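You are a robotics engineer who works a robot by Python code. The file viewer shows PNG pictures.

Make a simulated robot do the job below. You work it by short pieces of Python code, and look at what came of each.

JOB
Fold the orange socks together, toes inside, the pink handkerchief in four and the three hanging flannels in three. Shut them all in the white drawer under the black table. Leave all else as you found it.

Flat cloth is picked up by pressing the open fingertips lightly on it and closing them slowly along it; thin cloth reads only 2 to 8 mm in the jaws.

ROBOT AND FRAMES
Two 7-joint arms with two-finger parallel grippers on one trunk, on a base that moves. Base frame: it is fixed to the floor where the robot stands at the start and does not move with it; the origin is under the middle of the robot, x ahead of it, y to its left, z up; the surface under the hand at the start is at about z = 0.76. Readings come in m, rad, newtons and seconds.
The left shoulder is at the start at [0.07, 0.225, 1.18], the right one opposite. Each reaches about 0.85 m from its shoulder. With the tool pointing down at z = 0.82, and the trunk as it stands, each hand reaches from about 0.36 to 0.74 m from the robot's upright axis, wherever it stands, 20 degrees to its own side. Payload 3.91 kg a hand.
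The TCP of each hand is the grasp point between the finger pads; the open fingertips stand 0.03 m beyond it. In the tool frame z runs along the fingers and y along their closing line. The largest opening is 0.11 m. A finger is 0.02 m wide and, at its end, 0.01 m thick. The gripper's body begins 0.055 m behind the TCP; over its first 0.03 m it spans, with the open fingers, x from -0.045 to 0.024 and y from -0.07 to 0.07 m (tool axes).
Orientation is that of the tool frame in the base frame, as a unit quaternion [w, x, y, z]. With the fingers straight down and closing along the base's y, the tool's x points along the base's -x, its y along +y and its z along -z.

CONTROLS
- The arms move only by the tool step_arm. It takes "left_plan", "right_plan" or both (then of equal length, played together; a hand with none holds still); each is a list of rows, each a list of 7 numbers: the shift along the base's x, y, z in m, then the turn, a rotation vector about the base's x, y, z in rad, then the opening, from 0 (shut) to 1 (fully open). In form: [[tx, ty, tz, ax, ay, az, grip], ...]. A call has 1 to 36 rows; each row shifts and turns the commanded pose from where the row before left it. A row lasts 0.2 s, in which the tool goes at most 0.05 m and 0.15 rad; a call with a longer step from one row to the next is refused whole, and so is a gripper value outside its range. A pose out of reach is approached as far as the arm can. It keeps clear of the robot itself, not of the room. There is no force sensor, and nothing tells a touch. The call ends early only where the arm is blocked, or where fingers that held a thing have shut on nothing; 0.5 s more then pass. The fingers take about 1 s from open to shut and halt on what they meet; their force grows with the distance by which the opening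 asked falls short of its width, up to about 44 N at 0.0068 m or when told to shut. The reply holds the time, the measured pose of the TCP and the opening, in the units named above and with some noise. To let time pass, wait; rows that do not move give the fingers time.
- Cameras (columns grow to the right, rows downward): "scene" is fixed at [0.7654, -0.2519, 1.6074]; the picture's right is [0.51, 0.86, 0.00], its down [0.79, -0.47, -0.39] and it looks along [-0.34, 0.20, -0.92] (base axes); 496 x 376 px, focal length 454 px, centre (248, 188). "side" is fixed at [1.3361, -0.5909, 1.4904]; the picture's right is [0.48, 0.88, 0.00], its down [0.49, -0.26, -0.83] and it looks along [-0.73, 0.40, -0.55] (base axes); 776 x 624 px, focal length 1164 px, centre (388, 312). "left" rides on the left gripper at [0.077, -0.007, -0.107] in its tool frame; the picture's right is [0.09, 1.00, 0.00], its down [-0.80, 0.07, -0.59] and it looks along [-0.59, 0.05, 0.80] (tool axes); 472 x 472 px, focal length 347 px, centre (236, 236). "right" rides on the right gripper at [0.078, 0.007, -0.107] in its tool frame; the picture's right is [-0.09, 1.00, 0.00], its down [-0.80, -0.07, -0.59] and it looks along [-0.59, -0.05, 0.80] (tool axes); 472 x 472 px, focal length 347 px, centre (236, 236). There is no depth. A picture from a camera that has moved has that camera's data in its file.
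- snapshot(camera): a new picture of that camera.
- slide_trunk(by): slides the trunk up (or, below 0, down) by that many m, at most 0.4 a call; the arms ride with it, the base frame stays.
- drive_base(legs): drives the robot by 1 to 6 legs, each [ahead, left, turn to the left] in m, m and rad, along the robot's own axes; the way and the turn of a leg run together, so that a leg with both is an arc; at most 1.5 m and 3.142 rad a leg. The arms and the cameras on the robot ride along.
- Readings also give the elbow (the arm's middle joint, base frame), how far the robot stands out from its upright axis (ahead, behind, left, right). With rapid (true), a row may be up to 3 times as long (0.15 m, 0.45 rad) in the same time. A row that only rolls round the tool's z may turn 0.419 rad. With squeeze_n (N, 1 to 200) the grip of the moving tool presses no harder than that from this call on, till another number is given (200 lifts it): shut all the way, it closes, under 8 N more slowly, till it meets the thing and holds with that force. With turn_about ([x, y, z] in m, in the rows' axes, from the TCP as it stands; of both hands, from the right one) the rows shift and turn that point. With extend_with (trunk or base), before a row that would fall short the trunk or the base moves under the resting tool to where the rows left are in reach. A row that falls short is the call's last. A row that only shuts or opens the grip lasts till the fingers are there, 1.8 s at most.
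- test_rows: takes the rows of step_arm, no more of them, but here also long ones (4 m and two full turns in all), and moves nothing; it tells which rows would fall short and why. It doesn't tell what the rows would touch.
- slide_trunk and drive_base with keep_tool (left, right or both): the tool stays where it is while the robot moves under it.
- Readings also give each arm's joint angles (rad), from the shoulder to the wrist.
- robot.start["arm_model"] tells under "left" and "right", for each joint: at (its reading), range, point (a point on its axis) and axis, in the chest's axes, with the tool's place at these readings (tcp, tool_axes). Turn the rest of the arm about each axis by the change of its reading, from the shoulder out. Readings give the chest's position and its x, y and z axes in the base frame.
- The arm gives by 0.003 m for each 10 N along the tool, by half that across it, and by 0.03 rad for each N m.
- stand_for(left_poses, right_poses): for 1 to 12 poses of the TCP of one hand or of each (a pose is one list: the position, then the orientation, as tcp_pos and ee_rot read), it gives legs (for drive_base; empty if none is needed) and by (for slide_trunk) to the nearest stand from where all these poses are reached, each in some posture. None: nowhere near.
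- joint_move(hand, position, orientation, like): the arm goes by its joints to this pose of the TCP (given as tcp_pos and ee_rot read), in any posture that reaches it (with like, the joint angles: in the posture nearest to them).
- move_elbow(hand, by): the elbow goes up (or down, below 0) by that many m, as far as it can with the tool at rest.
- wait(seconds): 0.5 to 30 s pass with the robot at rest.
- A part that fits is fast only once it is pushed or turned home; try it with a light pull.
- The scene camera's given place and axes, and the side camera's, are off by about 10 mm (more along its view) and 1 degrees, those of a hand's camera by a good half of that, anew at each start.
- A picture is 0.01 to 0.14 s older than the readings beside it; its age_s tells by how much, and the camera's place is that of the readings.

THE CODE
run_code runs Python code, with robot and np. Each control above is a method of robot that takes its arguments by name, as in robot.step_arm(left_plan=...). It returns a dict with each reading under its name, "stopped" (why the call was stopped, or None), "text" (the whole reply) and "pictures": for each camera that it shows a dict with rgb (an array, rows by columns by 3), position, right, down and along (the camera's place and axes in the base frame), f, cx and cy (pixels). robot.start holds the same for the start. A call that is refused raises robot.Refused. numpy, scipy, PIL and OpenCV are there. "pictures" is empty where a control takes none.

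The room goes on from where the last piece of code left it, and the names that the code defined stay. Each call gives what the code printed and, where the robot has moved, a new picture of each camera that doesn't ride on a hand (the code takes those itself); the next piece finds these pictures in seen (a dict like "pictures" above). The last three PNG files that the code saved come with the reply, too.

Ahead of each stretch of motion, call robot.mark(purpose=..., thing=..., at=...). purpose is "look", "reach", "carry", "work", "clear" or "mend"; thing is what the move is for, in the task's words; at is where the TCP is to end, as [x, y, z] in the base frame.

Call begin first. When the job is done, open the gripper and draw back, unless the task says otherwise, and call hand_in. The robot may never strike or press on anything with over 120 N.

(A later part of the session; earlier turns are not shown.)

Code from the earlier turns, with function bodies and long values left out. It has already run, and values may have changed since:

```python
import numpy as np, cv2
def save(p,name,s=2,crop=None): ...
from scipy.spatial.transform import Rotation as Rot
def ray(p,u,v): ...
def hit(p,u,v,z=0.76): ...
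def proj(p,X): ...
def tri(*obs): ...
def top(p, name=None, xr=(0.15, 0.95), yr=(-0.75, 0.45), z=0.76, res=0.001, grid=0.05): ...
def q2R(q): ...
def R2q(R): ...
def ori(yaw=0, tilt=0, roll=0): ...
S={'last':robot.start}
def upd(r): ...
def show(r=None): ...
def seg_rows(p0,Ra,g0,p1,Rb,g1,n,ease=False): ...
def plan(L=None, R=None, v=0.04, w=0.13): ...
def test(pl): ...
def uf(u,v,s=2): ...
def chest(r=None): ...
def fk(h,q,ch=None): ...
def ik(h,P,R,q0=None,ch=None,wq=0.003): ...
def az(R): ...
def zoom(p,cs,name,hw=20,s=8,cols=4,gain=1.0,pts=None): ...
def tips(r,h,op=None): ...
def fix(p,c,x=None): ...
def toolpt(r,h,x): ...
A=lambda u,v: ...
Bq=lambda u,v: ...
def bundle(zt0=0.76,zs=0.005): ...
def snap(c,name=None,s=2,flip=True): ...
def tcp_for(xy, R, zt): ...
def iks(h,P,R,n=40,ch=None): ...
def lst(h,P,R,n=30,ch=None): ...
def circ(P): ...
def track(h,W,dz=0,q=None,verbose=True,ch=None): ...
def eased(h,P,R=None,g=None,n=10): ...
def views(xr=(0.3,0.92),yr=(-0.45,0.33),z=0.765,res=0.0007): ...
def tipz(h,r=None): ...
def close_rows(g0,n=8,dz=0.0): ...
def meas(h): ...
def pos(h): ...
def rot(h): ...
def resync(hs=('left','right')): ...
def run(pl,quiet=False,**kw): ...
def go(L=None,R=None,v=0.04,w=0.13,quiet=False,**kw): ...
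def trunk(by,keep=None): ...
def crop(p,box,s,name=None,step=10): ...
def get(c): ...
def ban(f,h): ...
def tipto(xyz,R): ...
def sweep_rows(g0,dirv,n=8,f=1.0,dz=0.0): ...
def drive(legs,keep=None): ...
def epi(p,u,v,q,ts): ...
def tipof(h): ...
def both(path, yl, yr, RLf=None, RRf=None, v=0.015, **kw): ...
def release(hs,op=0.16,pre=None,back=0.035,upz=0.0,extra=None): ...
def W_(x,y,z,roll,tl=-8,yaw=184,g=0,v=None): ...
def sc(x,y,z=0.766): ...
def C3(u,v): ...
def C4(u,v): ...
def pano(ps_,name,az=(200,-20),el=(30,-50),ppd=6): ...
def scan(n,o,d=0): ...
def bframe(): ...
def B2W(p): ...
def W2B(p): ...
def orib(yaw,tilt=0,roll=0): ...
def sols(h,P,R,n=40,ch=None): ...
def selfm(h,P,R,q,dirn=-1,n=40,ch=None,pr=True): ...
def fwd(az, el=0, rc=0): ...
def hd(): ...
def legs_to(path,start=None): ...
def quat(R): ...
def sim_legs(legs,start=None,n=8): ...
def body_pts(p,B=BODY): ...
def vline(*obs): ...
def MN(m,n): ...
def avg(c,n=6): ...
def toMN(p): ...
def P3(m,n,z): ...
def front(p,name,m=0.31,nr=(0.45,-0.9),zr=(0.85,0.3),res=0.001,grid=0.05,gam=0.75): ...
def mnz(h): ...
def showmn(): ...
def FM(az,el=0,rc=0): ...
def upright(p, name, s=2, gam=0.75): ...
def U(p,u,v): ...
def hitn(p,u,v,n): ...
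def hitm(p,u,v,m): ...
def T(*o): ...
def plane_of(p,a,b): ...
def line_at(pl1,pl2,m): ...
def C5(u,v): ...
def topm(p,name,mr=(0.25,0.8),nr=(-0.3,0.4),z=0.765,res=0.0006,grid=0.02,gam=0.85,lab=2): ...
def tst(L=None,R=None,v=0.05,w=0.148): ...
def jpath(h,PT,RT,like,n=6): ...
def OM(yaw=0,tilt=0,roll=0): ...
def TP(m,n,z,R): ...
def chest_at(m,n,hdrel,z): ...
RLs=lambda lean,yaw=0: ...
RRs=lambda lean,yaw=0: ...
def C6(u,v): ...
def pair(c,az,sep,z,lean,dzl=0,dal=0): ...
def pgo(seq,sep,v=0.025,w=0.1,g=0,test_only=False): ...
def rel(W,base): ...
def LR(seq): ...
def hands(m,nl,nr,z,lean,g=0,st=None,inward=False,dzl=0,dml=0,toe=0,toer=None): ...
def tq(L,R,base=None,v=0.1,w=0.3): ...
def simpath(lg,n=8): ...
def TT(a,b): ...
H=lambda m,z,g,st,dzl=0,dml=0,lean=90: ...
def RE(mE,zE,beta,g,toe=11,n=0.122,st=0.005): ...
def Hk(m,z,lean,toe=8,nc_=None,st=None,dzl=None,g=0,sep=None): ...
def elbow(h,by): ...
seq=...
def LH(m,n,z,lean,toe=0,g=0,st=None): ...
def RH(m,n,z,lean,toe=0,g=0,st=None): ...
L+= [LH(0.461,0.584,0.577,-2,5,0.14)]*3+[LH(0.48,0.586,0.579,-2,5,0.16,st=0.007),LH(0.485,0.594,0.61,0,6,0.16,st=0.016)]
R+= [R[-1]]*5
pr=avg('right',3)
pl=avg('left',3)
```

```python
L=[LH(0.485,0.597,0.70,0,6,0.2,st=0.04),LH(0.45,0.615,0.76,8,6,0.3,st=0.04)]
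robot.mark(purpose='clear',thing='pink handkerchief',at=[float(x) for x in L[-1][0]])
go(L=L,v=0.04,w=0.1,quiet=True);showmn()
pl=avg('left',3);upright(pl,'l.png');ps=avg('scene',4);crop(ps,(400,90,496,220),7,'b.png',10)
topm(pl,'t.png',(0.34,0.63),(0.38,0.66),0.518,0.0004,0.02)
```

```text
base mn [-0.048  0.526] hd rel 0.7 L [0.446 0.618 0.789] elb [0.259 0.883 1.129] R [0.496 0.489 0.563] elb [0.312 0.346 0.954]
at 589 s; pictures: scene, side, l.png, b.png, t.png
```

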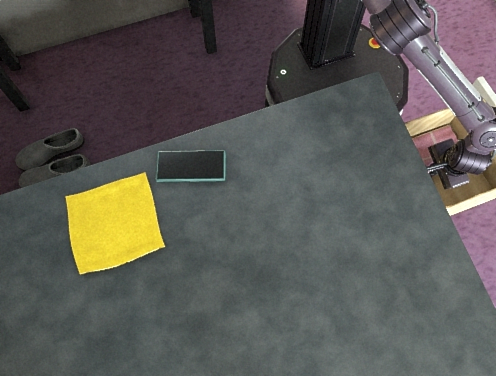

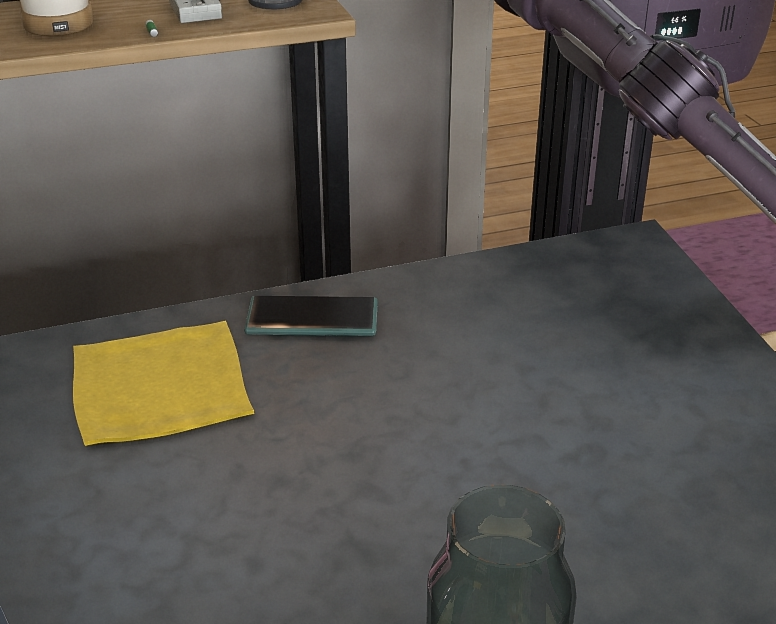

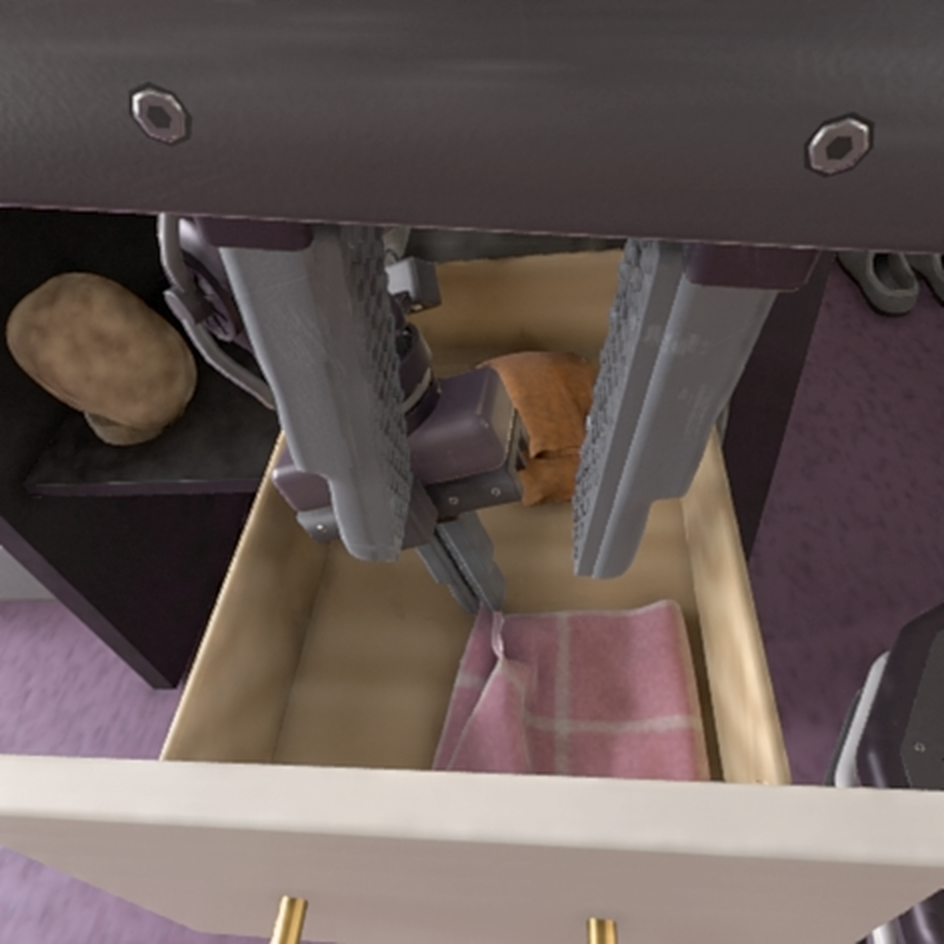

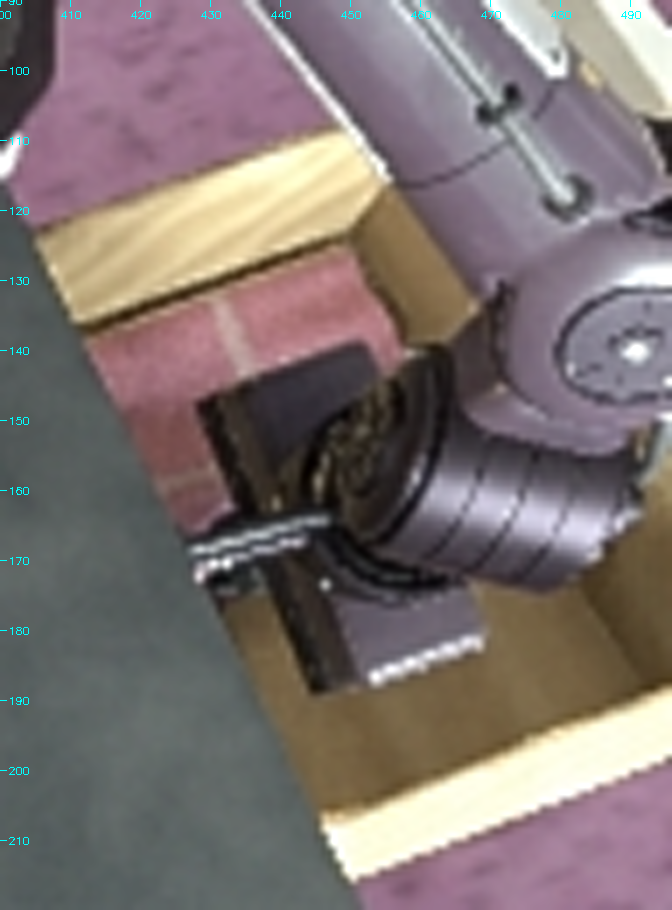

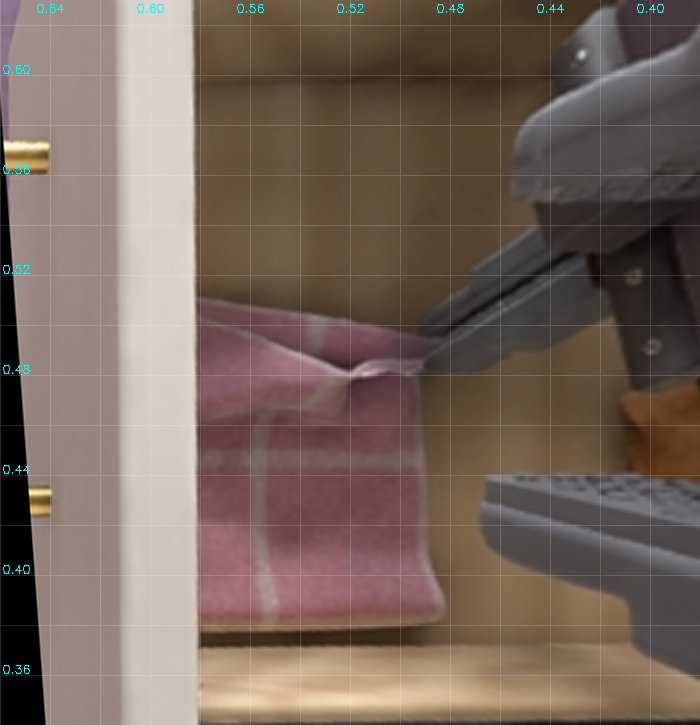

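```python
R=[RH(0.49,0.493,0.533,-16,8,0,st=0.004)]+[RH(0.49,0.493,0.533,-16,8,0.13)]*3+[RH(0.505,0.493,0.537,-14,7,0.14,st=0.006),RH(0.51,0.497,0.57,-5,2,0.14,st=0.015),RH(0.50,0.50,0.64,0,0,0.14,st=0.03),RH(0.47,0.49,0.69,0,0,0.14,st=0.03)]
robot.mark(purpose='clear',thing='pink handkerchief',at=[float(x) for x in R[-1][0]])
print(tq(None,R,v=0.03,w=0.08))
go(R=R,v=0.03,w=0.08,quiet=True);showmn()
pr=avg('right',4);upright(pr,'r.png');pl=avg('left',3);upright(pl,'l.png');ps=avg('scene',4);crop(ps,(400,90,496,220),7,'b.png',10)
```

```text
OK(15)
base mn [-0.048  0.526] hd rel 0.7 L [0.446 0.618 0.789] elb [0.26  0.882 1.129] R [0.469 0.49  0.721] elb [0.311 0.261 1.077]
at 593 s; pictures: scene, side, r.png, l.png, b.png
```

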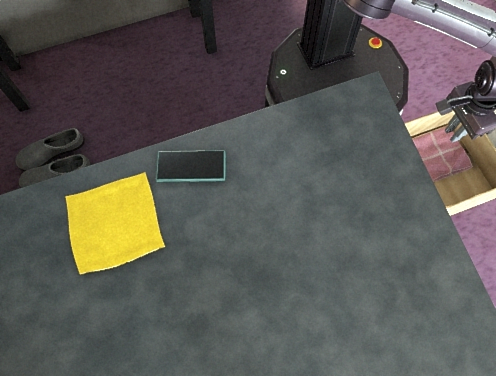

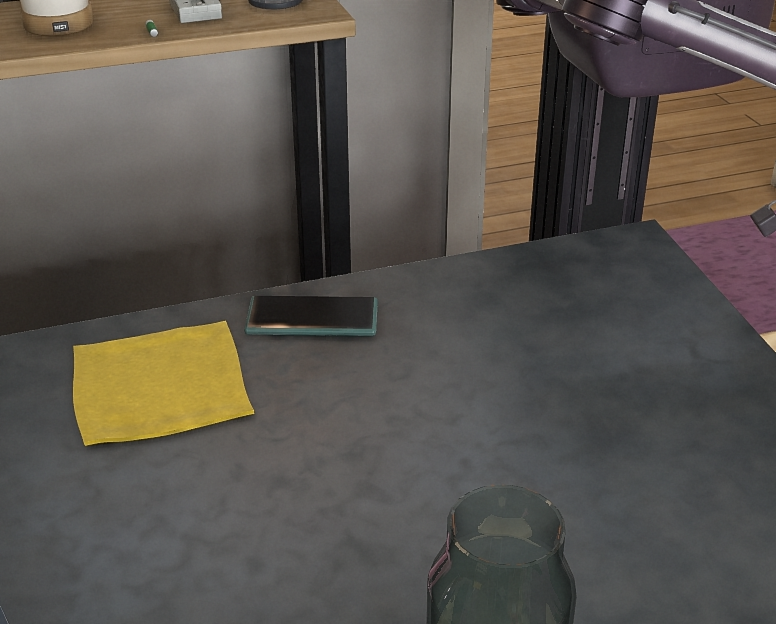

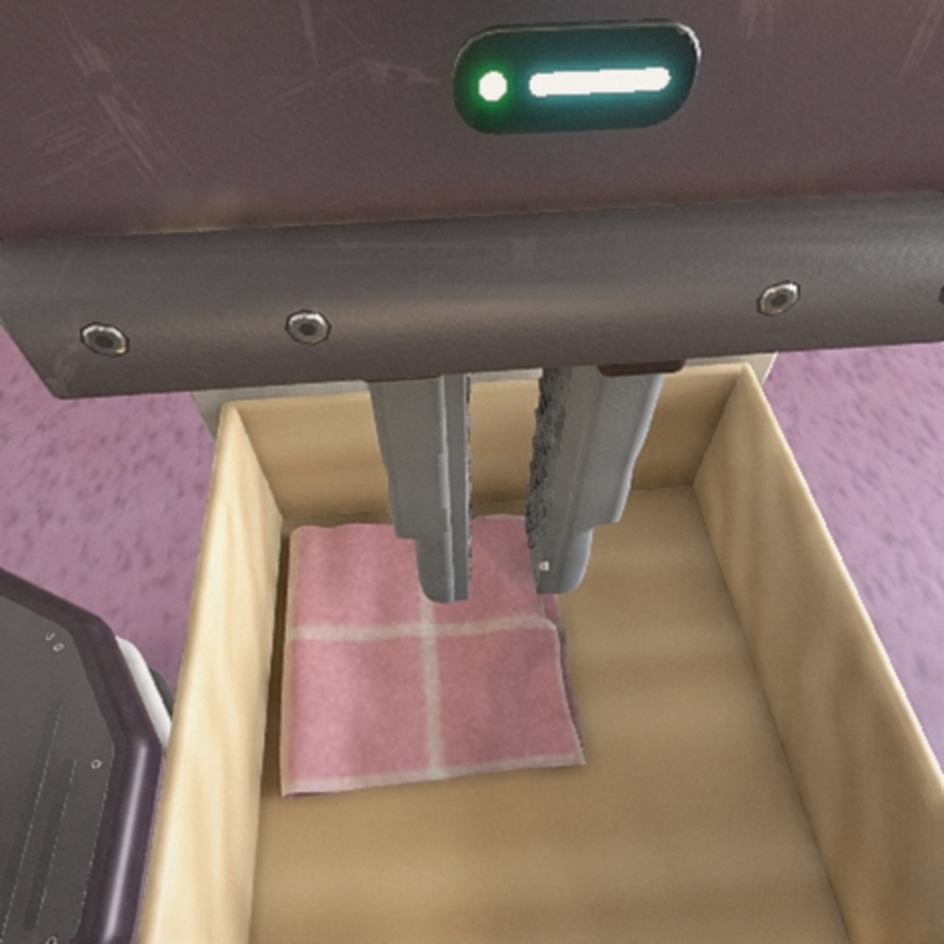

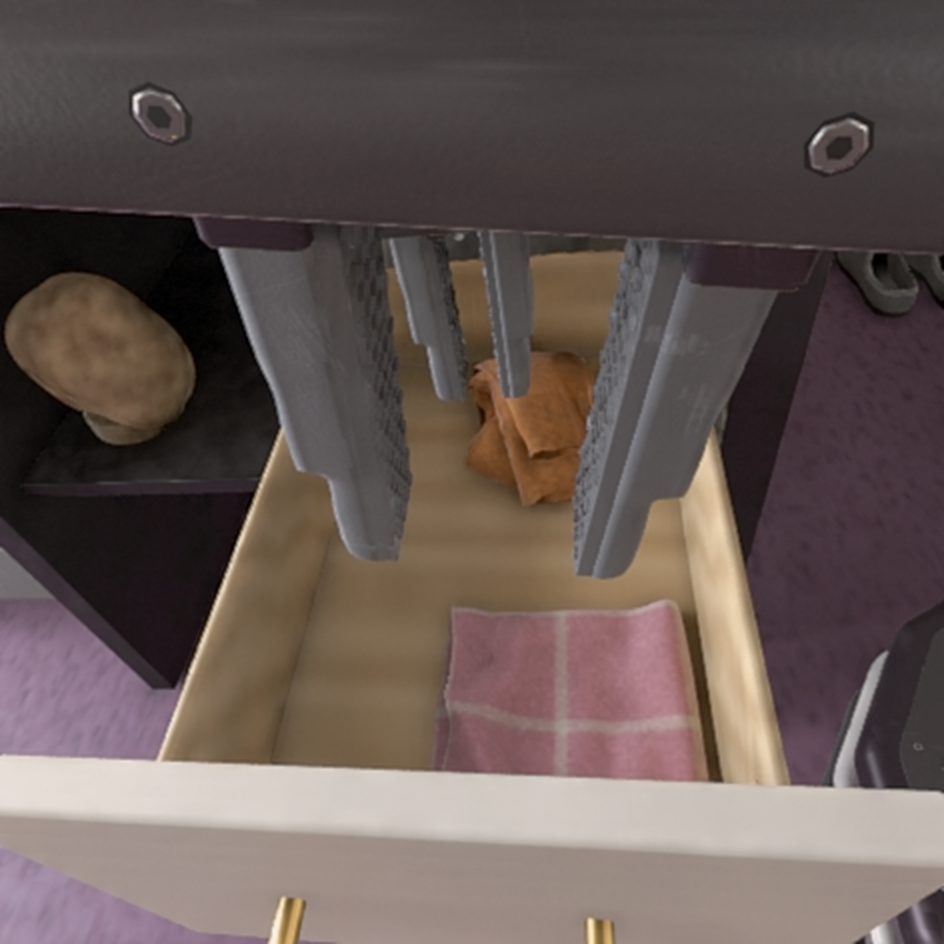

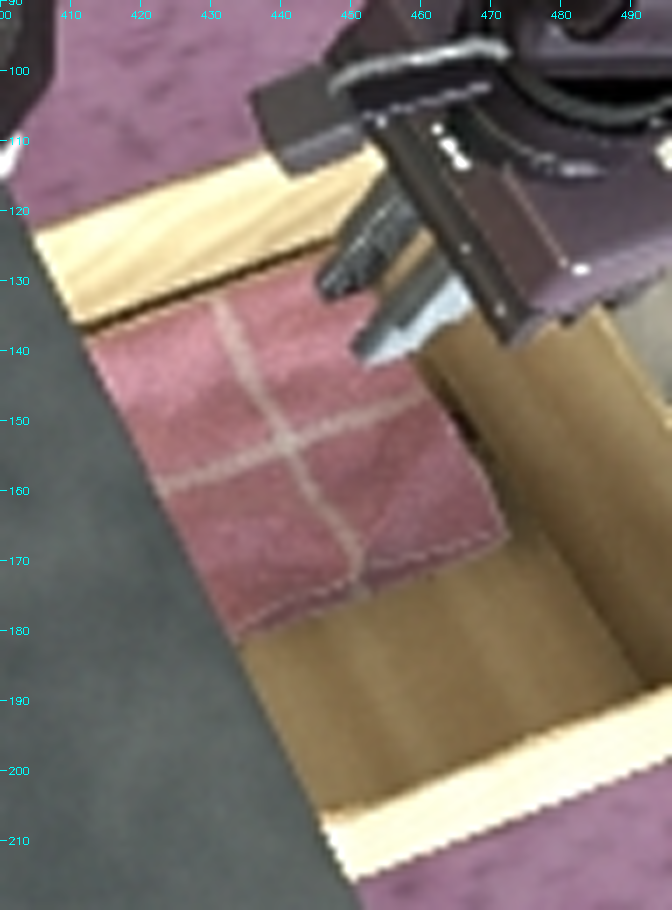

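```python
topm(pr,'t.png',(0.34,0.63),(0.38,0.66),0.518,0.0004,0.02)
print(S['last']['trunk travel left (down, up)'])
for cz in (0.52,0.6,0.7):
  base=(-0.21,0.165,0,cz)
  for lean in (135,150,160):
    L=[LH(0.26,0.30,cz-0.22,45,10,0.3),LH(0.25,0.27,0.47,100,10,0.3),LH(0.28,0.26,0.49,lean,5,0.3),LH(0.30,0.26,0.53,lean,5,0.3)]
    R=[RH(0.26,0.03,cz-0.22,45,10,0.3),RH(0.25,0.06,0.47,100,5,0.3),RH(0.28,0.07,0.49,lean,0,0.3),RH(0.30,0.07,0.53,lean,0,0.3)]
    print(cz,lean,tq(L,R,base,v=0.08,w=0.2))
base=(-0.01,0.51,0,1.01)
for toe,lr in ((-25,22),(-22,15)):
    L=[LH(0.5,0.62,0.85,0,5),LH(0.59,0.595,0.78,0,2),LH(0.51,0.595,0.68,0,2),LH(0.605,0.595,0.61,0,2),LH(0.55,0.595,0.575,5,2)]
    R=[RH(0.5,0.42,0.85,10,-10),RH(0.59,0.40,0.78,lr,toe),RH(0.51,0.40,0.68,lr,toe),RH(0.605,0.40,0.61,lr,toe),RH(0.55,0.40,0.575,lr+5,toe)]
    print(toe,lr,tq(L,R,base,v=0.05,w=0.15))
```

```text
[-0.506, 0.434]
0.52 135 n=15 left : row 6, 7, 8, 9, 10, 11, 12, 13, 14, 15 (row 6: joint 4 at its end (1 is at the shoulder) short by 0.005 m and 0.035 rad | right: row 7, 8, 9, 10, 11, 12, 13, 14, 15 (row 7: joint 4 at its end (1 is at the shoulder) short by 0.028 m and 0.192 rad
0.52 150 n=16 left : row 6, 7, 8, 9, 10, 11, 12, 13, 14, 15, 16 (row 6: joint 4 at its end (1 is at the shoulder) short by 0.005 m and 0.035 rad | right: row 7, 8, 9, 10, 11, 12, 13, 14, 15, 16 (row 7: joint 4 at its end (1 is at the shoulder) short by 0.028 m and 0.192 rad
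0.52 160 n=17 left : row 6, 7, 8, 9, 10, 11, 12, 13, 14, 15, 16, 17 (row 6: joint 4 at its end (1 is at the shoulder) short by 0.005 m and 0.035 rad | right: row 7, 8, 9, 10, 11, 12, 13, 14, 15, 16, 17 (row 7: joint 4 at its end (1 is at the shoulder) short by 0.028 m and 0.192 rad
0.6 135 n=15 left : row 7, 8, 9, 10, 11, 12, 13, 14, 15 (row 7: joint 4 at its end (1 is at the shoulder) short by 0.014 m and 0.192 rad | right: row 7, 8, 9, 11, 12, 13, 14, 15 (row 7: joint 4 at its end (1 is at the shoulder) short by 0.01 m and 0.14 rad
0.6 150 n=16 left : row 7, 8, 9, 10, 11, 12, 13, 14, 15, 16 (row 7: joint 4 at its end (1 is at the shoulder) short by 0.014 m and 0.192 rad | right: row 7, 8, 9, 11, 12, 13, 14, 15, 16 (row 7: joint 4 at its end (1 is at the shoulder) short by 0.01 m and 0.14 rad
0.6 160 n=17 left : row 7, 8, 9, 10, 11, 12, 13, 14, 15, 16, 17 (row 7: joint 4 at its end (1 is at the shoulder) short by 0.014 m and 0.192 rad | right: row 7, 8, 9, 11, 12, 13, 14, 15, 16, 17 (row 7: joint 4 at its end (1 is at the shoulder) short by 0.01 m and 0.14 rad
0.7 135 n=15 right: row 10, 11, 12, 13, 14, 15 (row 10: joint 3, 6 at its end (1 is at the shoulder) short by 0.006 m and 0.105 rad
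0.7 150 n=16 right: row 10, 11, 12, 13, 14, 15, 16 (row 10: joint 3, 6 at its end (1 is at the shoulder) short by 0.006 m and 0.105 rad
0.7 160 n=17 right: row 10, 11, 12, 13, 14, 15, 16, 17 (row 10: joint 3, 6 at its end (1 is at the shoulder) short by 0.006 m and 0.105 rad
-25 22 OK(15)
-22 15 OK(15)
at 593 s; pictures: scene, side, t.png
```

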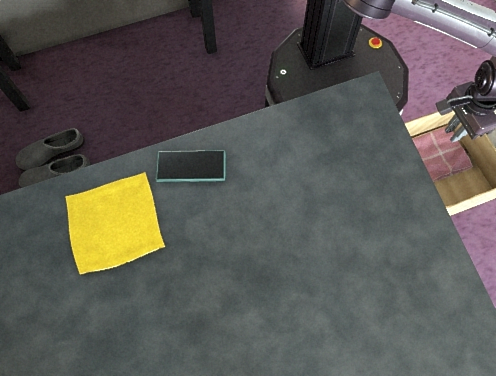

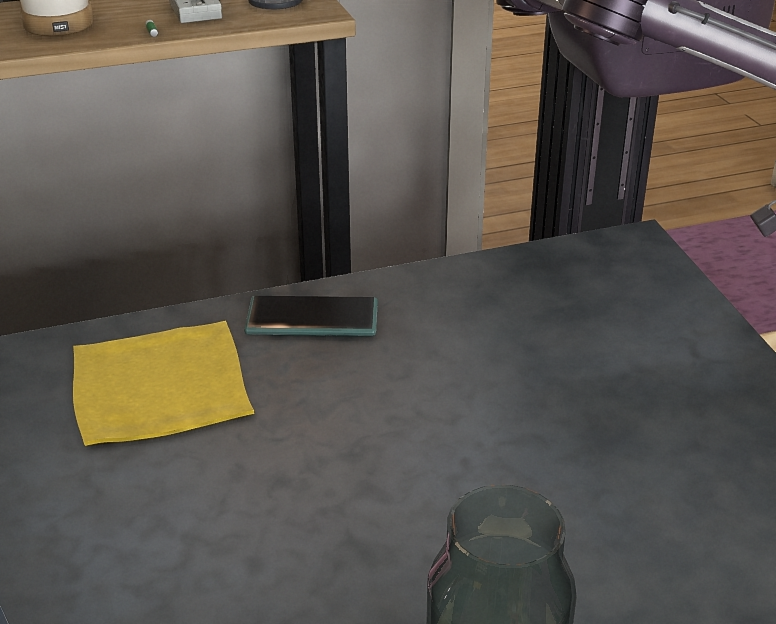

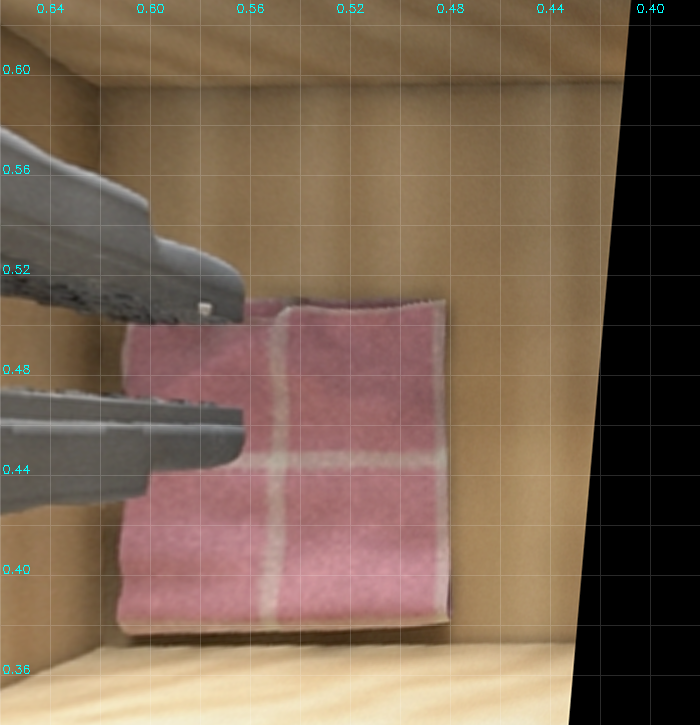

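```python
for cz in (0.68,0.74,0.8):
  base=(-0.215,0.165,0,cz)
  for lean,tl,tr in ((140,10,10),(150,10,10),(160,10,10),(150,5,0),(150,0,-8)):
    L=[LH(0.27,0.30,cz-0.26,45,12,0.3),LH(0.26,0.27,0.45,100,14,0.3),LH(0.28,0.26,0.49,lean,tl,0.3),LH(0.30,0.26,0.53,lean,tl,0.3)]
    R=[RH(0.27,0.03,cz-0.26,45,12,0.3),RH(0.26,0.06,0.45,100,14,0.3),RH(0.28,0.07,0.49,lean,tr,0.3),RH(0.30,0.07,0.53,lean,tr,0.3)]
    print(cz,lean,tl,tr,tq(L,R,base,v=0.08,w=0.2))
```

```text
0.68 140 10 10 OK(15)
0.68 150 10 10 OK(16)
0.68 160 10 10 OK(17)
0.68 150 5 0 OK(16)
0.68 150 0 -8 n=16 left : row 15 (row 15: the arm would meet the other arm short by 0.003 m and 0.07 rad
0.74 140 10 10 OK(15)
0.74 150 10 10 OK(16)
0.74 160 10 10 OK(17)
0.74 150 5 0 OK(16)
0.74 150 0 -8 n=16 left : row 15 (row 15: the arm would meet the other arm short by 0.007 m and 0.157 rad | right: row 15 (row 15: the arm would meet the robot's body short by 0.005 m and 0.105 rad
0.8 140 10 10 OK(15)
0.8 150 10 10 n=16 right: row 15 (row 15: the arm would meet the robot's body short by 0.004 m and 0.07 rad
0.8 160 10 10 n=17 right: row 15 (row 15: the arm would meet the robot's body short by 0.003 m and 0.07 rad
0.8 150 5 0 n=16 left : row 15 (row 15: the arm would meet the robot's body short by 0.004 m and 0.087 rad
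0.8 150 0 -8 n=16 left : row 15 (row 15: the arm would meet the robot's body short by 0.007 m and 0.14 rad | right: row 14, 15 (row 14: the arm would meet the robot's body short by 0.004 m and 0.087 rad
at 593 s; pictures: scene, side
```

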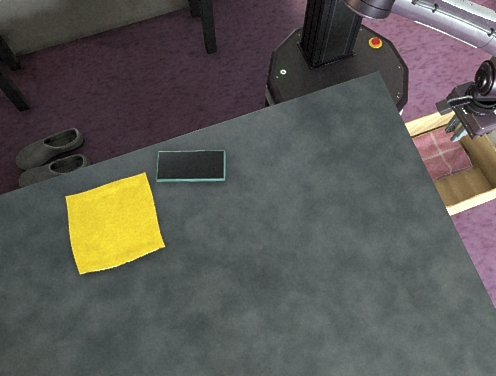

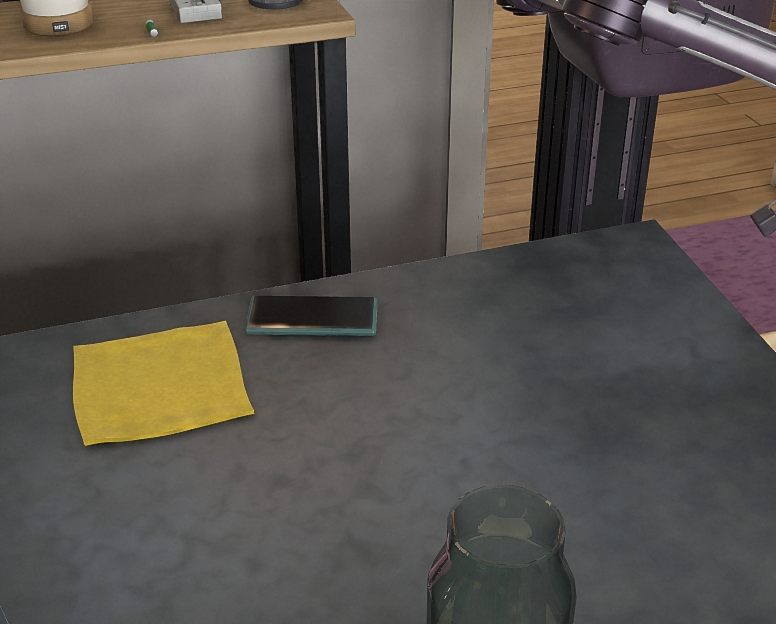

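```python
bm=toMN(list(S['last']['robot x, y, heading'][:2])+[0])
L=[LH(0.44,0.63,0.79,15,8,0.35),LH(bm[0]+0.455,bm[1]+0.115,0.80,50,10,0.35)]
R=[RH(0.45,0.47,0.79,10,4,0.35),RH(bm[0]+0.455,bm[1]-0.115,0.80,50,10,0.35)]
print(tq(L,R,v=0.04,w=0.13))
robot.mark(purpose='reach',thing='grey flannel',at=[float(x) for x in P3(0.24,0.27,0.51)])
go(L=L,R=R,v=0.04,w=0.13,quiet=True)
drive(legs_to([(*MN(-0.22,0.165),-9.5)]));showmn()
```

```text
OK(9)
left [0.2572 0.236  0.8171] yaw/tilt/roll [-107.5    6.4   50.3] open 0.038 J [ 2.15  0.82 -2.17  2.51 -0.95 -0.76  1.43] elb [0.133, 0.573, 1.12]
right [ 2.153e-01 -7.000e-04  8.187e-01] yaw/tilt/roll [ 87.6   6.  -50.1] open 0.0388 J [ 2.05  0.86 -2.05  2.51 -1.06 -0.77  1.44] elb [-0.011, -0.287, 1.099]
base [-0.1966, 0.192, -0.171] chest z 1.0107 t 598.4 stopped None
stands out [0.48, 0.26, 0.51, 0.51]
base mn [-0.226  0.157] hd rel -0.3 L [0.215 0.275 0.817] elb [0.037 0.587 1.12 ] R [0.212 0.035 0.819] elb [ 0.037 -0.285  1.099]
at 598 s; pictures: scene, side
```

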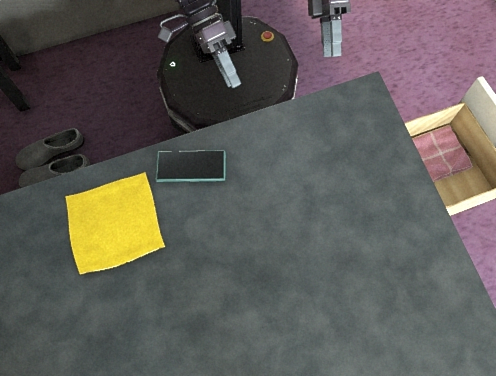

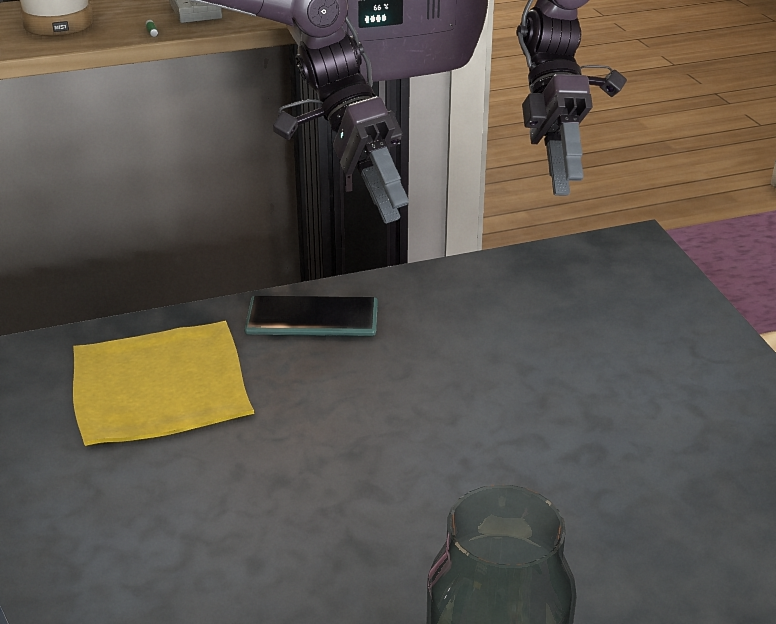

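```python
robot.mark(purpose='reach',thing='grey flannel',at=[float(x) for x in P3(0.26,0.26,0.45)])
trunk(-0.29);showmn()
pl=avg('left',3);pr=avg('right',3);upright(pl,'l.png');upright(pr,'r.png')
L=[LH(0.25,0.27,0.45,100,14,0.35),LH(0.275,0.26,0.465,150,5,0.35)]
R=[RH(0.25,0.06,0.45,100,14,0.35),RH(0.275,0.07,0.465,150,2,0.35)]
print(tq(L,R,v=0.04,w=0.13))
```

```text
left [0.2555 0.2351 0.5287] yaw/tilt/roll [-107.6    6.4   50.4] open 0.038 J [ 2.15  0.82 -2.17  2.51 -0.96 -0.75  1.43] elb [0.132, 0.574, 0.83]
right [ 0.2137 -0.0021  0.5299] yaw/tilt/roll [ 87.5   6.1 -50.2] open 0.0388 J [ 2.05  0.86 -2.05  2.51 -1.06 -0.77  1.45] elb [-0.011, -0.287, 0.809]
base [-0.1967, 0.1917, -0.171] chest z 0.7204 t 602.3 stopped None
base mn [-0.226  0.157] hd rel -0.3 L [0.213 0.274 0.529] elb [0.035 0.588 0.83 ] R [0.211 0.033 0.53 ] elb [ 0.037 -0.285  0.809]
n=14 left : row 2, 3, 4, 5, 6, 7 (row 2: joint 3, 4 at its end (1 is at the shoulder) short by 0.005 m and 0.052 rad | right: row 7, 8, 9, 10, 11, 12, 13, 14 (row 7: joint 3, 6 at its end (1 is at the shoulder) short by 0.013 m and 0.14 rad
at 602 s; pictures: scene, side, l.png, r.png
```

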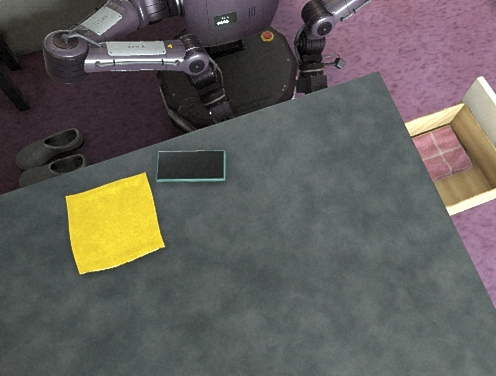

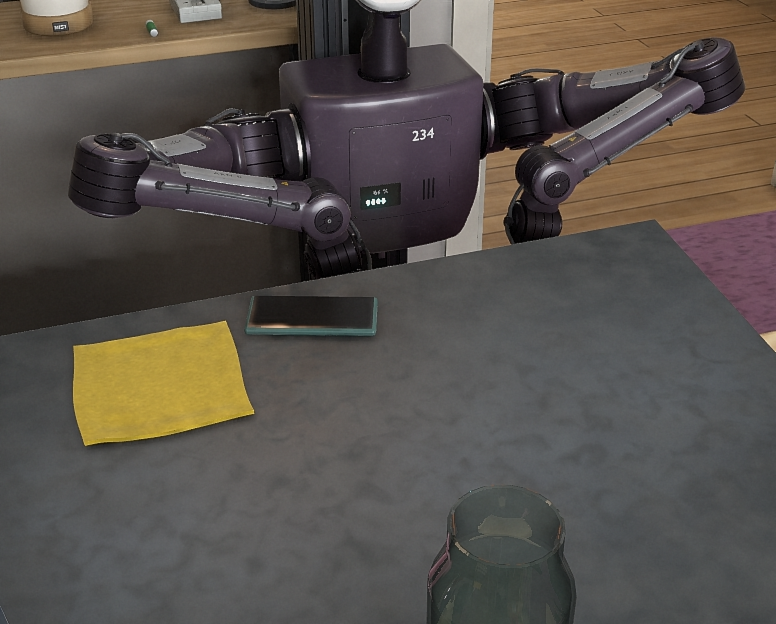

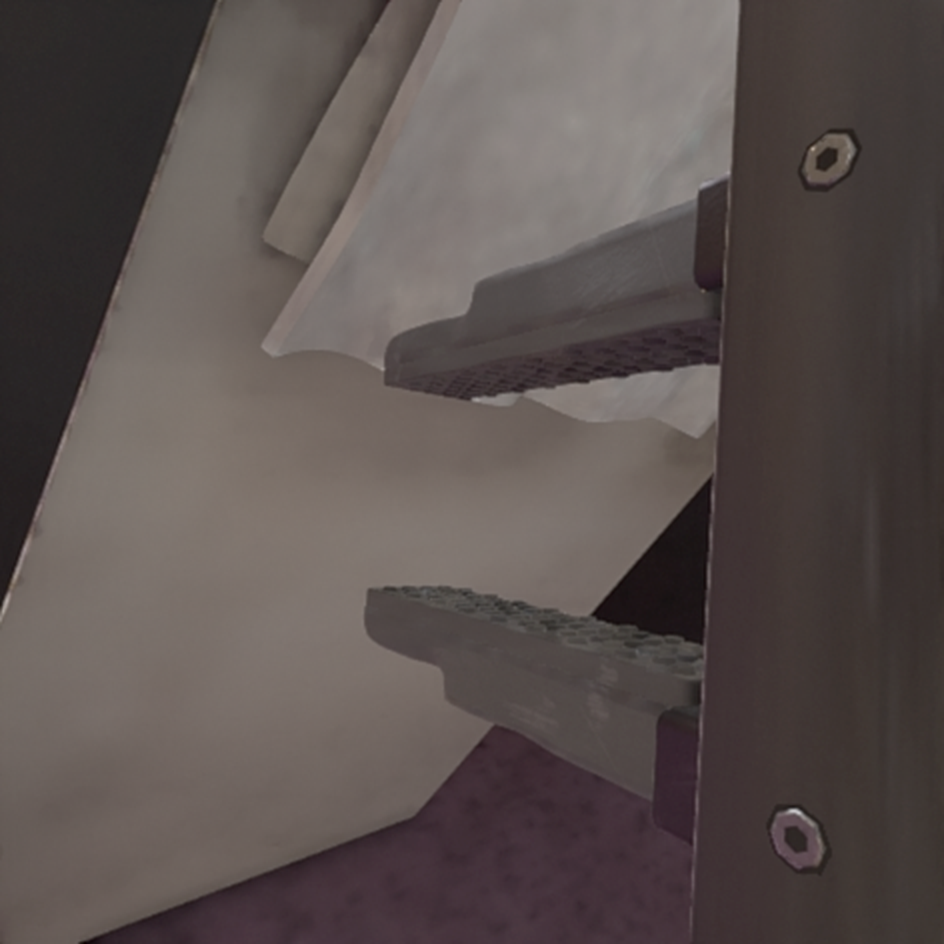

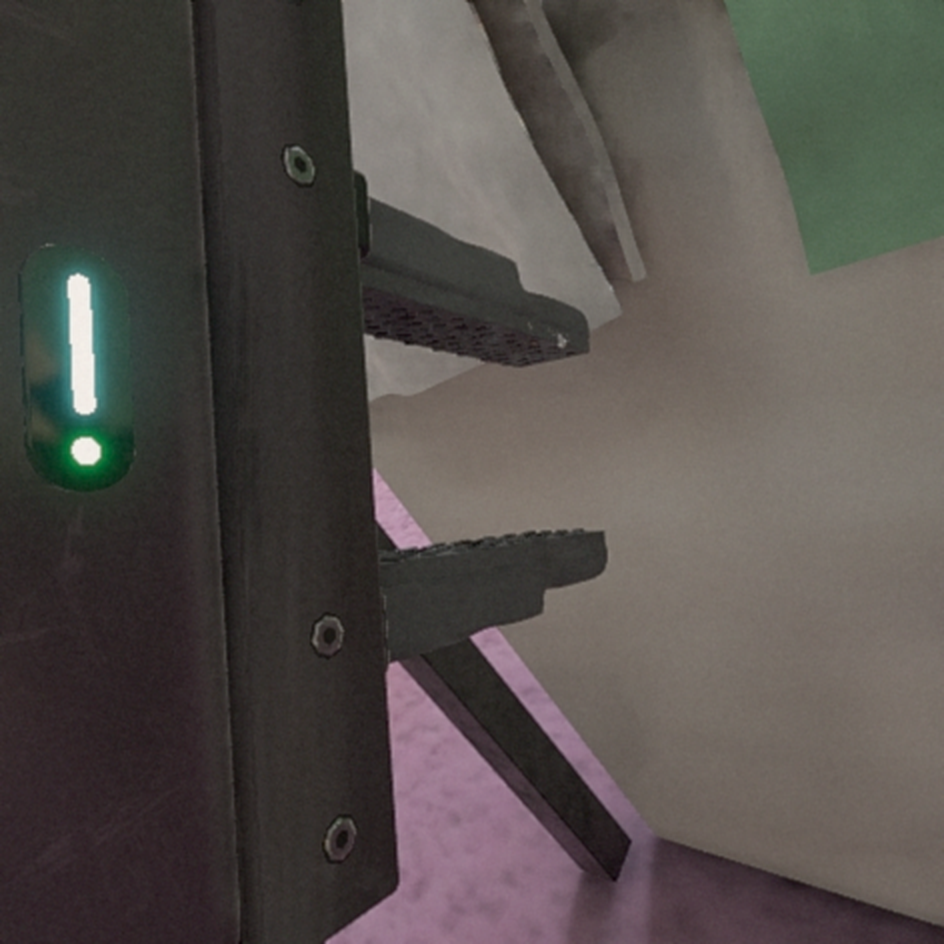

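```python
pl0,pr0=pl,pr
for z1,l1,z2,t2 in ((0.44,55,0.42,14),(0.42,60,0.40,14),(0.44,55,0.42,22),(0.42,70,0.42,20),(0.46,60,0.45,22)):
    L=[LH(0.265,0.28,z1,l1,12,0.35),LH(0.27,0.27,z2,105,t2,0.35),LH(0.28,0.26,0.465,150,6,0.35),LH(0.30,0.26,0.53,150,6,0.35)]
    R=[RH(0.265,0.04,z1,l1,12,0.35),RH(0.27,0.06,z2,105,t2,0.35),RH(0.28,0.07,0.465,150,4,0.35),RH(0.30,0.07,0.53,150,4,0.35)]
    print(z1,l1,z2,t2,tq(L,R,v=0.04,w=0.13))
```

```text
0.44 55 0.42 14 n=18 left : row 13, 14, 15, 16 (row 13: the arm would meet the robot's body short by 0.005 m and 0.122 rad
0.42 60 0.4 14 n=19 left : row 13, 14, 15, 16, 17 (row 13: the arm would meet the robot's body short by 0.008 m and 0.122 rad | right: row 12, 13, 14, 15, 16, 17 (row 12: the arm would meet the robot's body short by 0.008 m and 0.122 rad
0.44 55 0.42 22 n=18 right: row 13, 14, 15, 16 (row 13: the arm would meet the robot's body short by 0.004 m and 0.07 rad
0.42 70 0.42 20 n=17 right: row 12, 13, 14, 15 (row 12: the arm would meet the robot's body short by 0.006 m and 0.122 rad
0.46 60 0.45 22 OK(18)
at 602 s; pictures: scene, side
```

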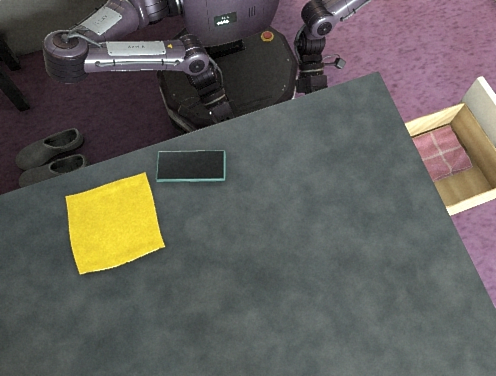

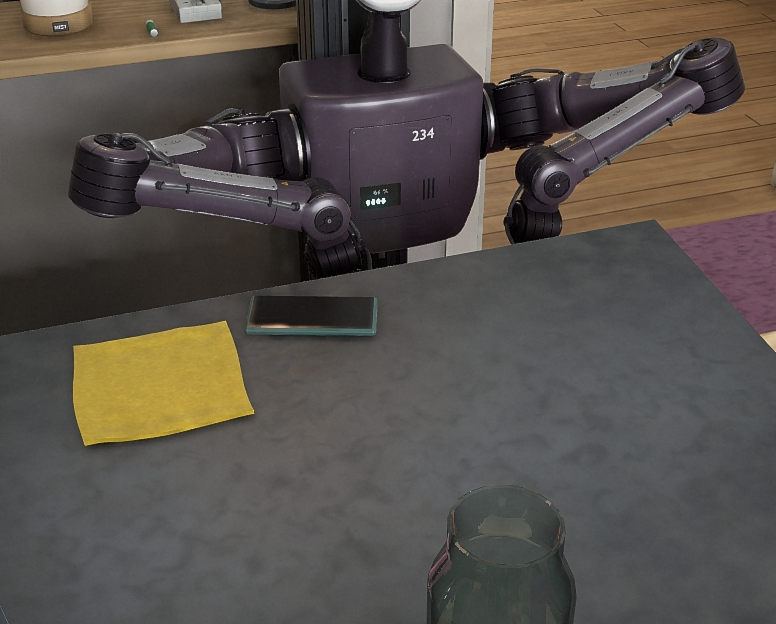

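```python
L=[LH(0.265,0.28,0.46,60,12,0.35),LH(0.268,0.27,0.455,105,22,0.35),LH(0.28,0.26,0.478,148,6,0.35)]
R=[RH(0.265,0.04,0.46,60,12,0.35),RH(0.268,0.06,0.455,105,22,0.35),RH(0.28,0.07,0.478,148,4,0.35)]
print(tq(L,R,v=0.04,w=0.13))
robot.mark(purpose='reach',thing='grey flannel',at=[float(x) for x in L[-1][0]])
go(L=L,R=R,v=0.04,w=0.13);showmn()
pl=avg('left',3);pr=avg('right',4);upright(pl,'l.png');upright(pr,'r.png')
```

```text
OK(16)
left lag mm [-0.2 -0.5 -1.1] tipz 0.4606
right lag mm [ 1.8  0.7 -0. ] tipz 0.4619
left [0.3038 0.2154 0.4516] yaw/tilt/roll [-102.9   -5.1  147.8] open 0.038 J [ 0.18  0.08 -0.79  1.04  1.46  1.11 -0.7 ] elb [-0.021, 0.399, 0.427]
right [0.2735 0.0241 0.4526] yaw/tilt/roll [  82.5   -3.2 -148. ] open 0.0388 J [ 0.18 -0.02 -0.75  0.98  1.46  1.16 -0.71] elb [-0.093, -0.036, 0.428]
base [-0.1968, 0.1917, -0.171] chest z 0.7198 t 606.8 stopped None
base mn [-0.226  0.157] hd rel -0.3 L [0.264 0.263 0.452] elb [-0.087  0.39   0.427] R [0.266 0.069 0.453] elb [-0.086 -0.051  0.428]
at 607 s; pictures: scene, side, l.png, r.png
```

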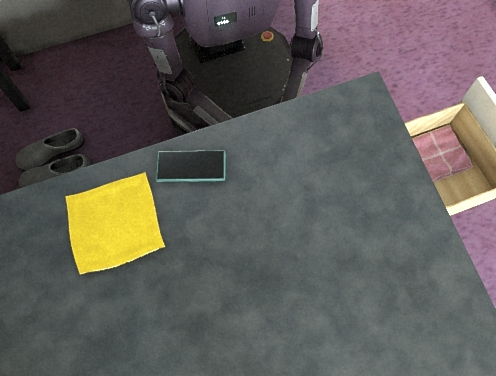

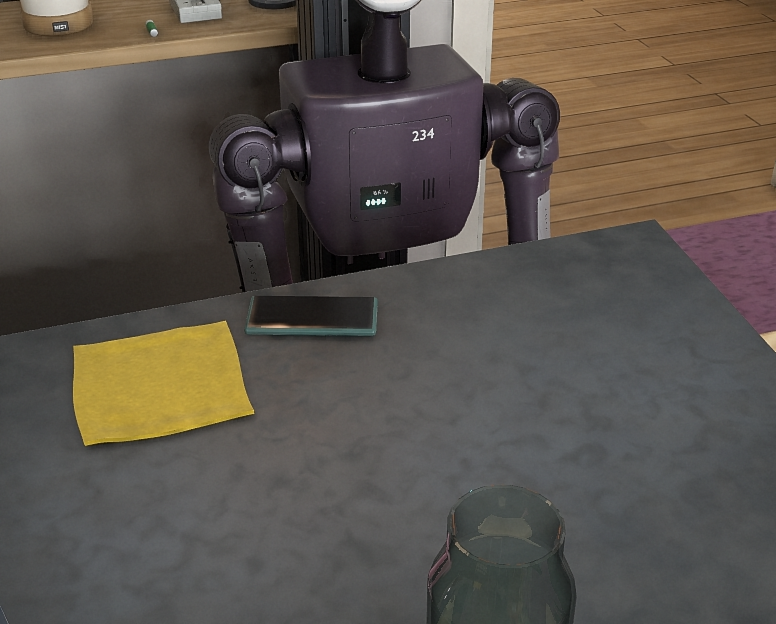

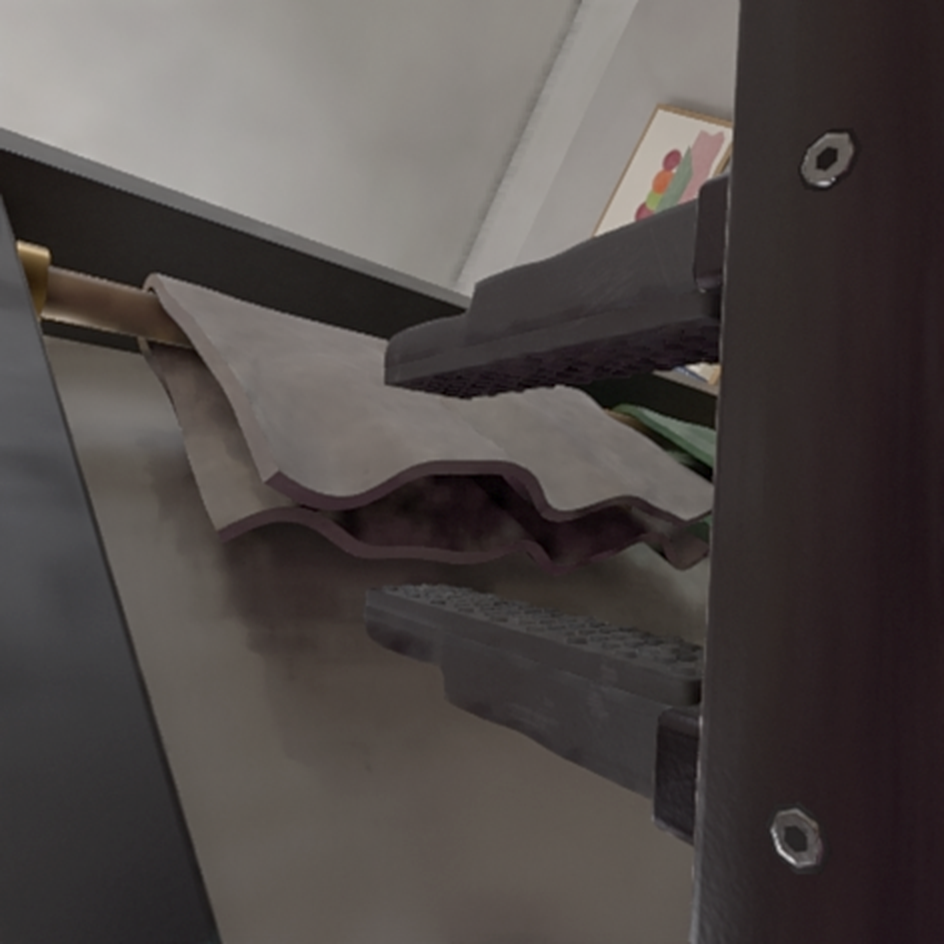

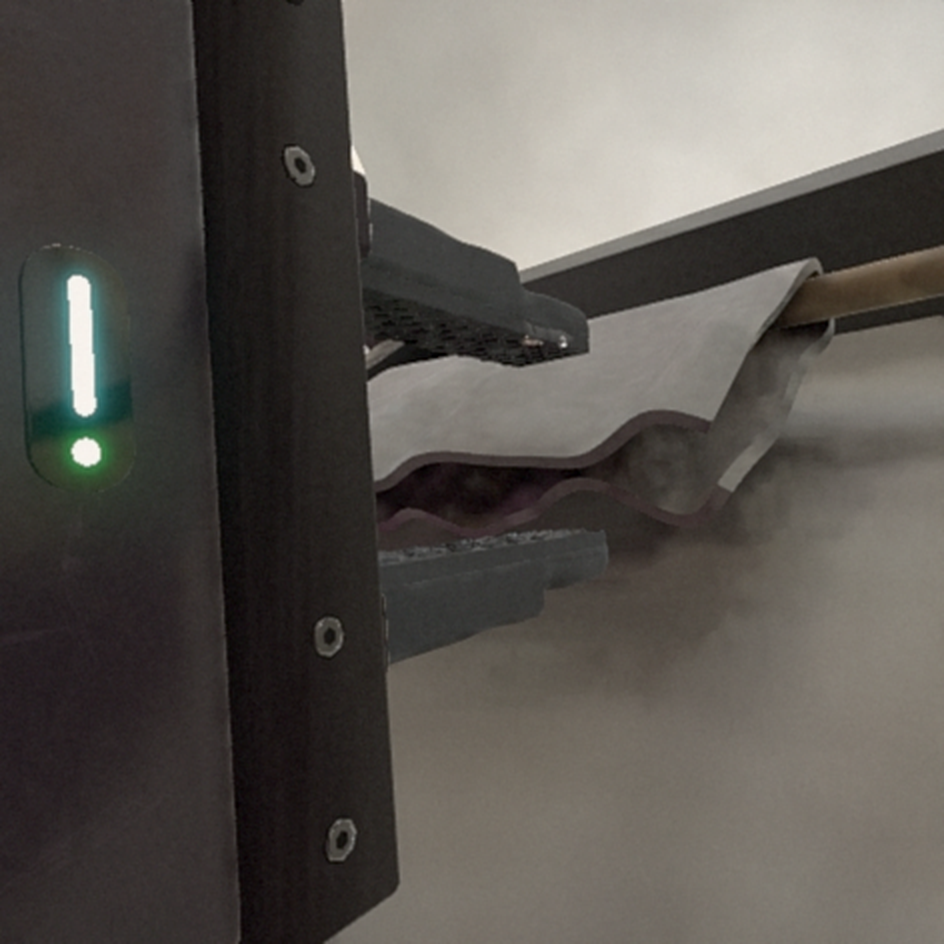

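```python
FLc=T(U(pl0,266,350),U(pl,270,480));FRc=T(U(pr0,621,315),U(pr,711,424));BLc=T(U(pl0,264,240),U(pl,223,533));BRc=T(U(pr0,640,278),U(pr,722,491))
print(FLc,FRc,BLc,BRc,sep='\n')
print('front L',[toMN(hit(*U(pl,*uv),FLc[0][2]))[:2].tolist() for uv in [(270,480),(300,496),(335,504),(370,496),(400,478),(440,467),(500,467),(530,485),(550,515),(590,511),(630,500),(690,522)]])
print('back L',[toMN(hit(*U(pl,*uv),BLc[0][2]))[:2].tolist() for uv in [(223,533),(260,519),(295,514),(330,527),(360,549),(420,553),(480,555)]])
print('front R',[toMN(hit(*U(pr,*uv),FRc[0][2]))[:2].tolist() for uv in [(711,424),(685,417),(655,415),(625,432),(595,458),(540,463),(440,455),(410,463),(380,486)]])
print('back R',[toMN(hit(*U(pr,*uv),BRc[0][2]))[:2].tolist() for uv in [(722,491),(695,521),(660,515),(620,494),(585,484),(540,505),(490,530)]])
print('rail top L',toMN(hitm(*U(pl,152,280),0.305)),'R',toMN(hitm(*U(pr,815,262),0.305)))
```

```text
(array([0.296, 0.276, 0.503]), [[-0.3, 0.5], [-0.2, -0.6]])
(array([0.297, 0.048, 0.511]), [[-0.5, -0.9], [-0.4, 1.1]])
(array([0.322, 0.274, 0.52 ]), [[-0.7, 1.1], [-0.4, -1.2]])
(array([0.318, 0.05 , 0.512]), [[0.1, 0.2], [0.1, -0.3]])
front L [[0.296, 0.276], [0.299, 0.267], [0.301, 0.258], [0.298, 0.249], [0.292, 0.243], [0.287, 0.232], [0.285, 0.212], [0.29, 0.197], [0.299, 0.182], [0.297, 0.164], [0.291, 0.147], [0.298, 0.102]]
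back L [[0.322, 0.273], [0.317, 0.265], [0.315, 0.256], [0.319, 0.244], [0.326, 0.231], [0.327, 0.209], [0.328, 0.183]]
front R [[0.298, 0.047], [0.295, 0.053], [0.293, 0.061], [0.297, 0.071], [0.303, 0.082], [0.303, 0.101], [0.296, 0.138], [0.297, 0.153], [0.305, 0.173]]
back R [[0.318, 0.051], [0.327, 0.061], [0.325, 0.07], [0.317, 0.08], [0.312, 0.09], [0.319, 0.109], [0.327, 0.133]]
rail top L [0.305 0.264 0.661] R [0.305 0.048 0.654]
at 607 s; pictures: none, as the robot has not moved
```

```python
def EH(h,mE,n,zE,lean,toe,g,st=None):
    el=np.radians(lean-90);hh=g*0.11/2
    return (LH if h=='left' else RH)(mE-hh*np.sin(el),n,zE+hh*np.cos(el),lean,toe,g,st)
L=[EH('left',0.3075,0.254,0.492,150,5,0.3,0.012),EH('left',0.308,0.254,0.519,150,5,0.3,0.007)]
R=[EH('right',0.3055,0.068,0.495,150,2,0.3,0.012),EH('right',0.306,0.068,0.527,150,2,0.3,0.007)]
print(tq(L,R,v=0.02,w=0.1))
robot.mark(purpose='reach',thing='grey flannel',at=[float(x) for x in L[-1][0]])
go(L=L,R=R,v=0.02,w=0.1,quiet=True)
pl=avg('left',3);pr=avg('right',4);upright(pl,'l.png',gam=0.6);upright(pr,'r.png',gam=0.6)
```

```text
OK(8)
at 609 s; pictures: scene, side, l.png, r.png
```

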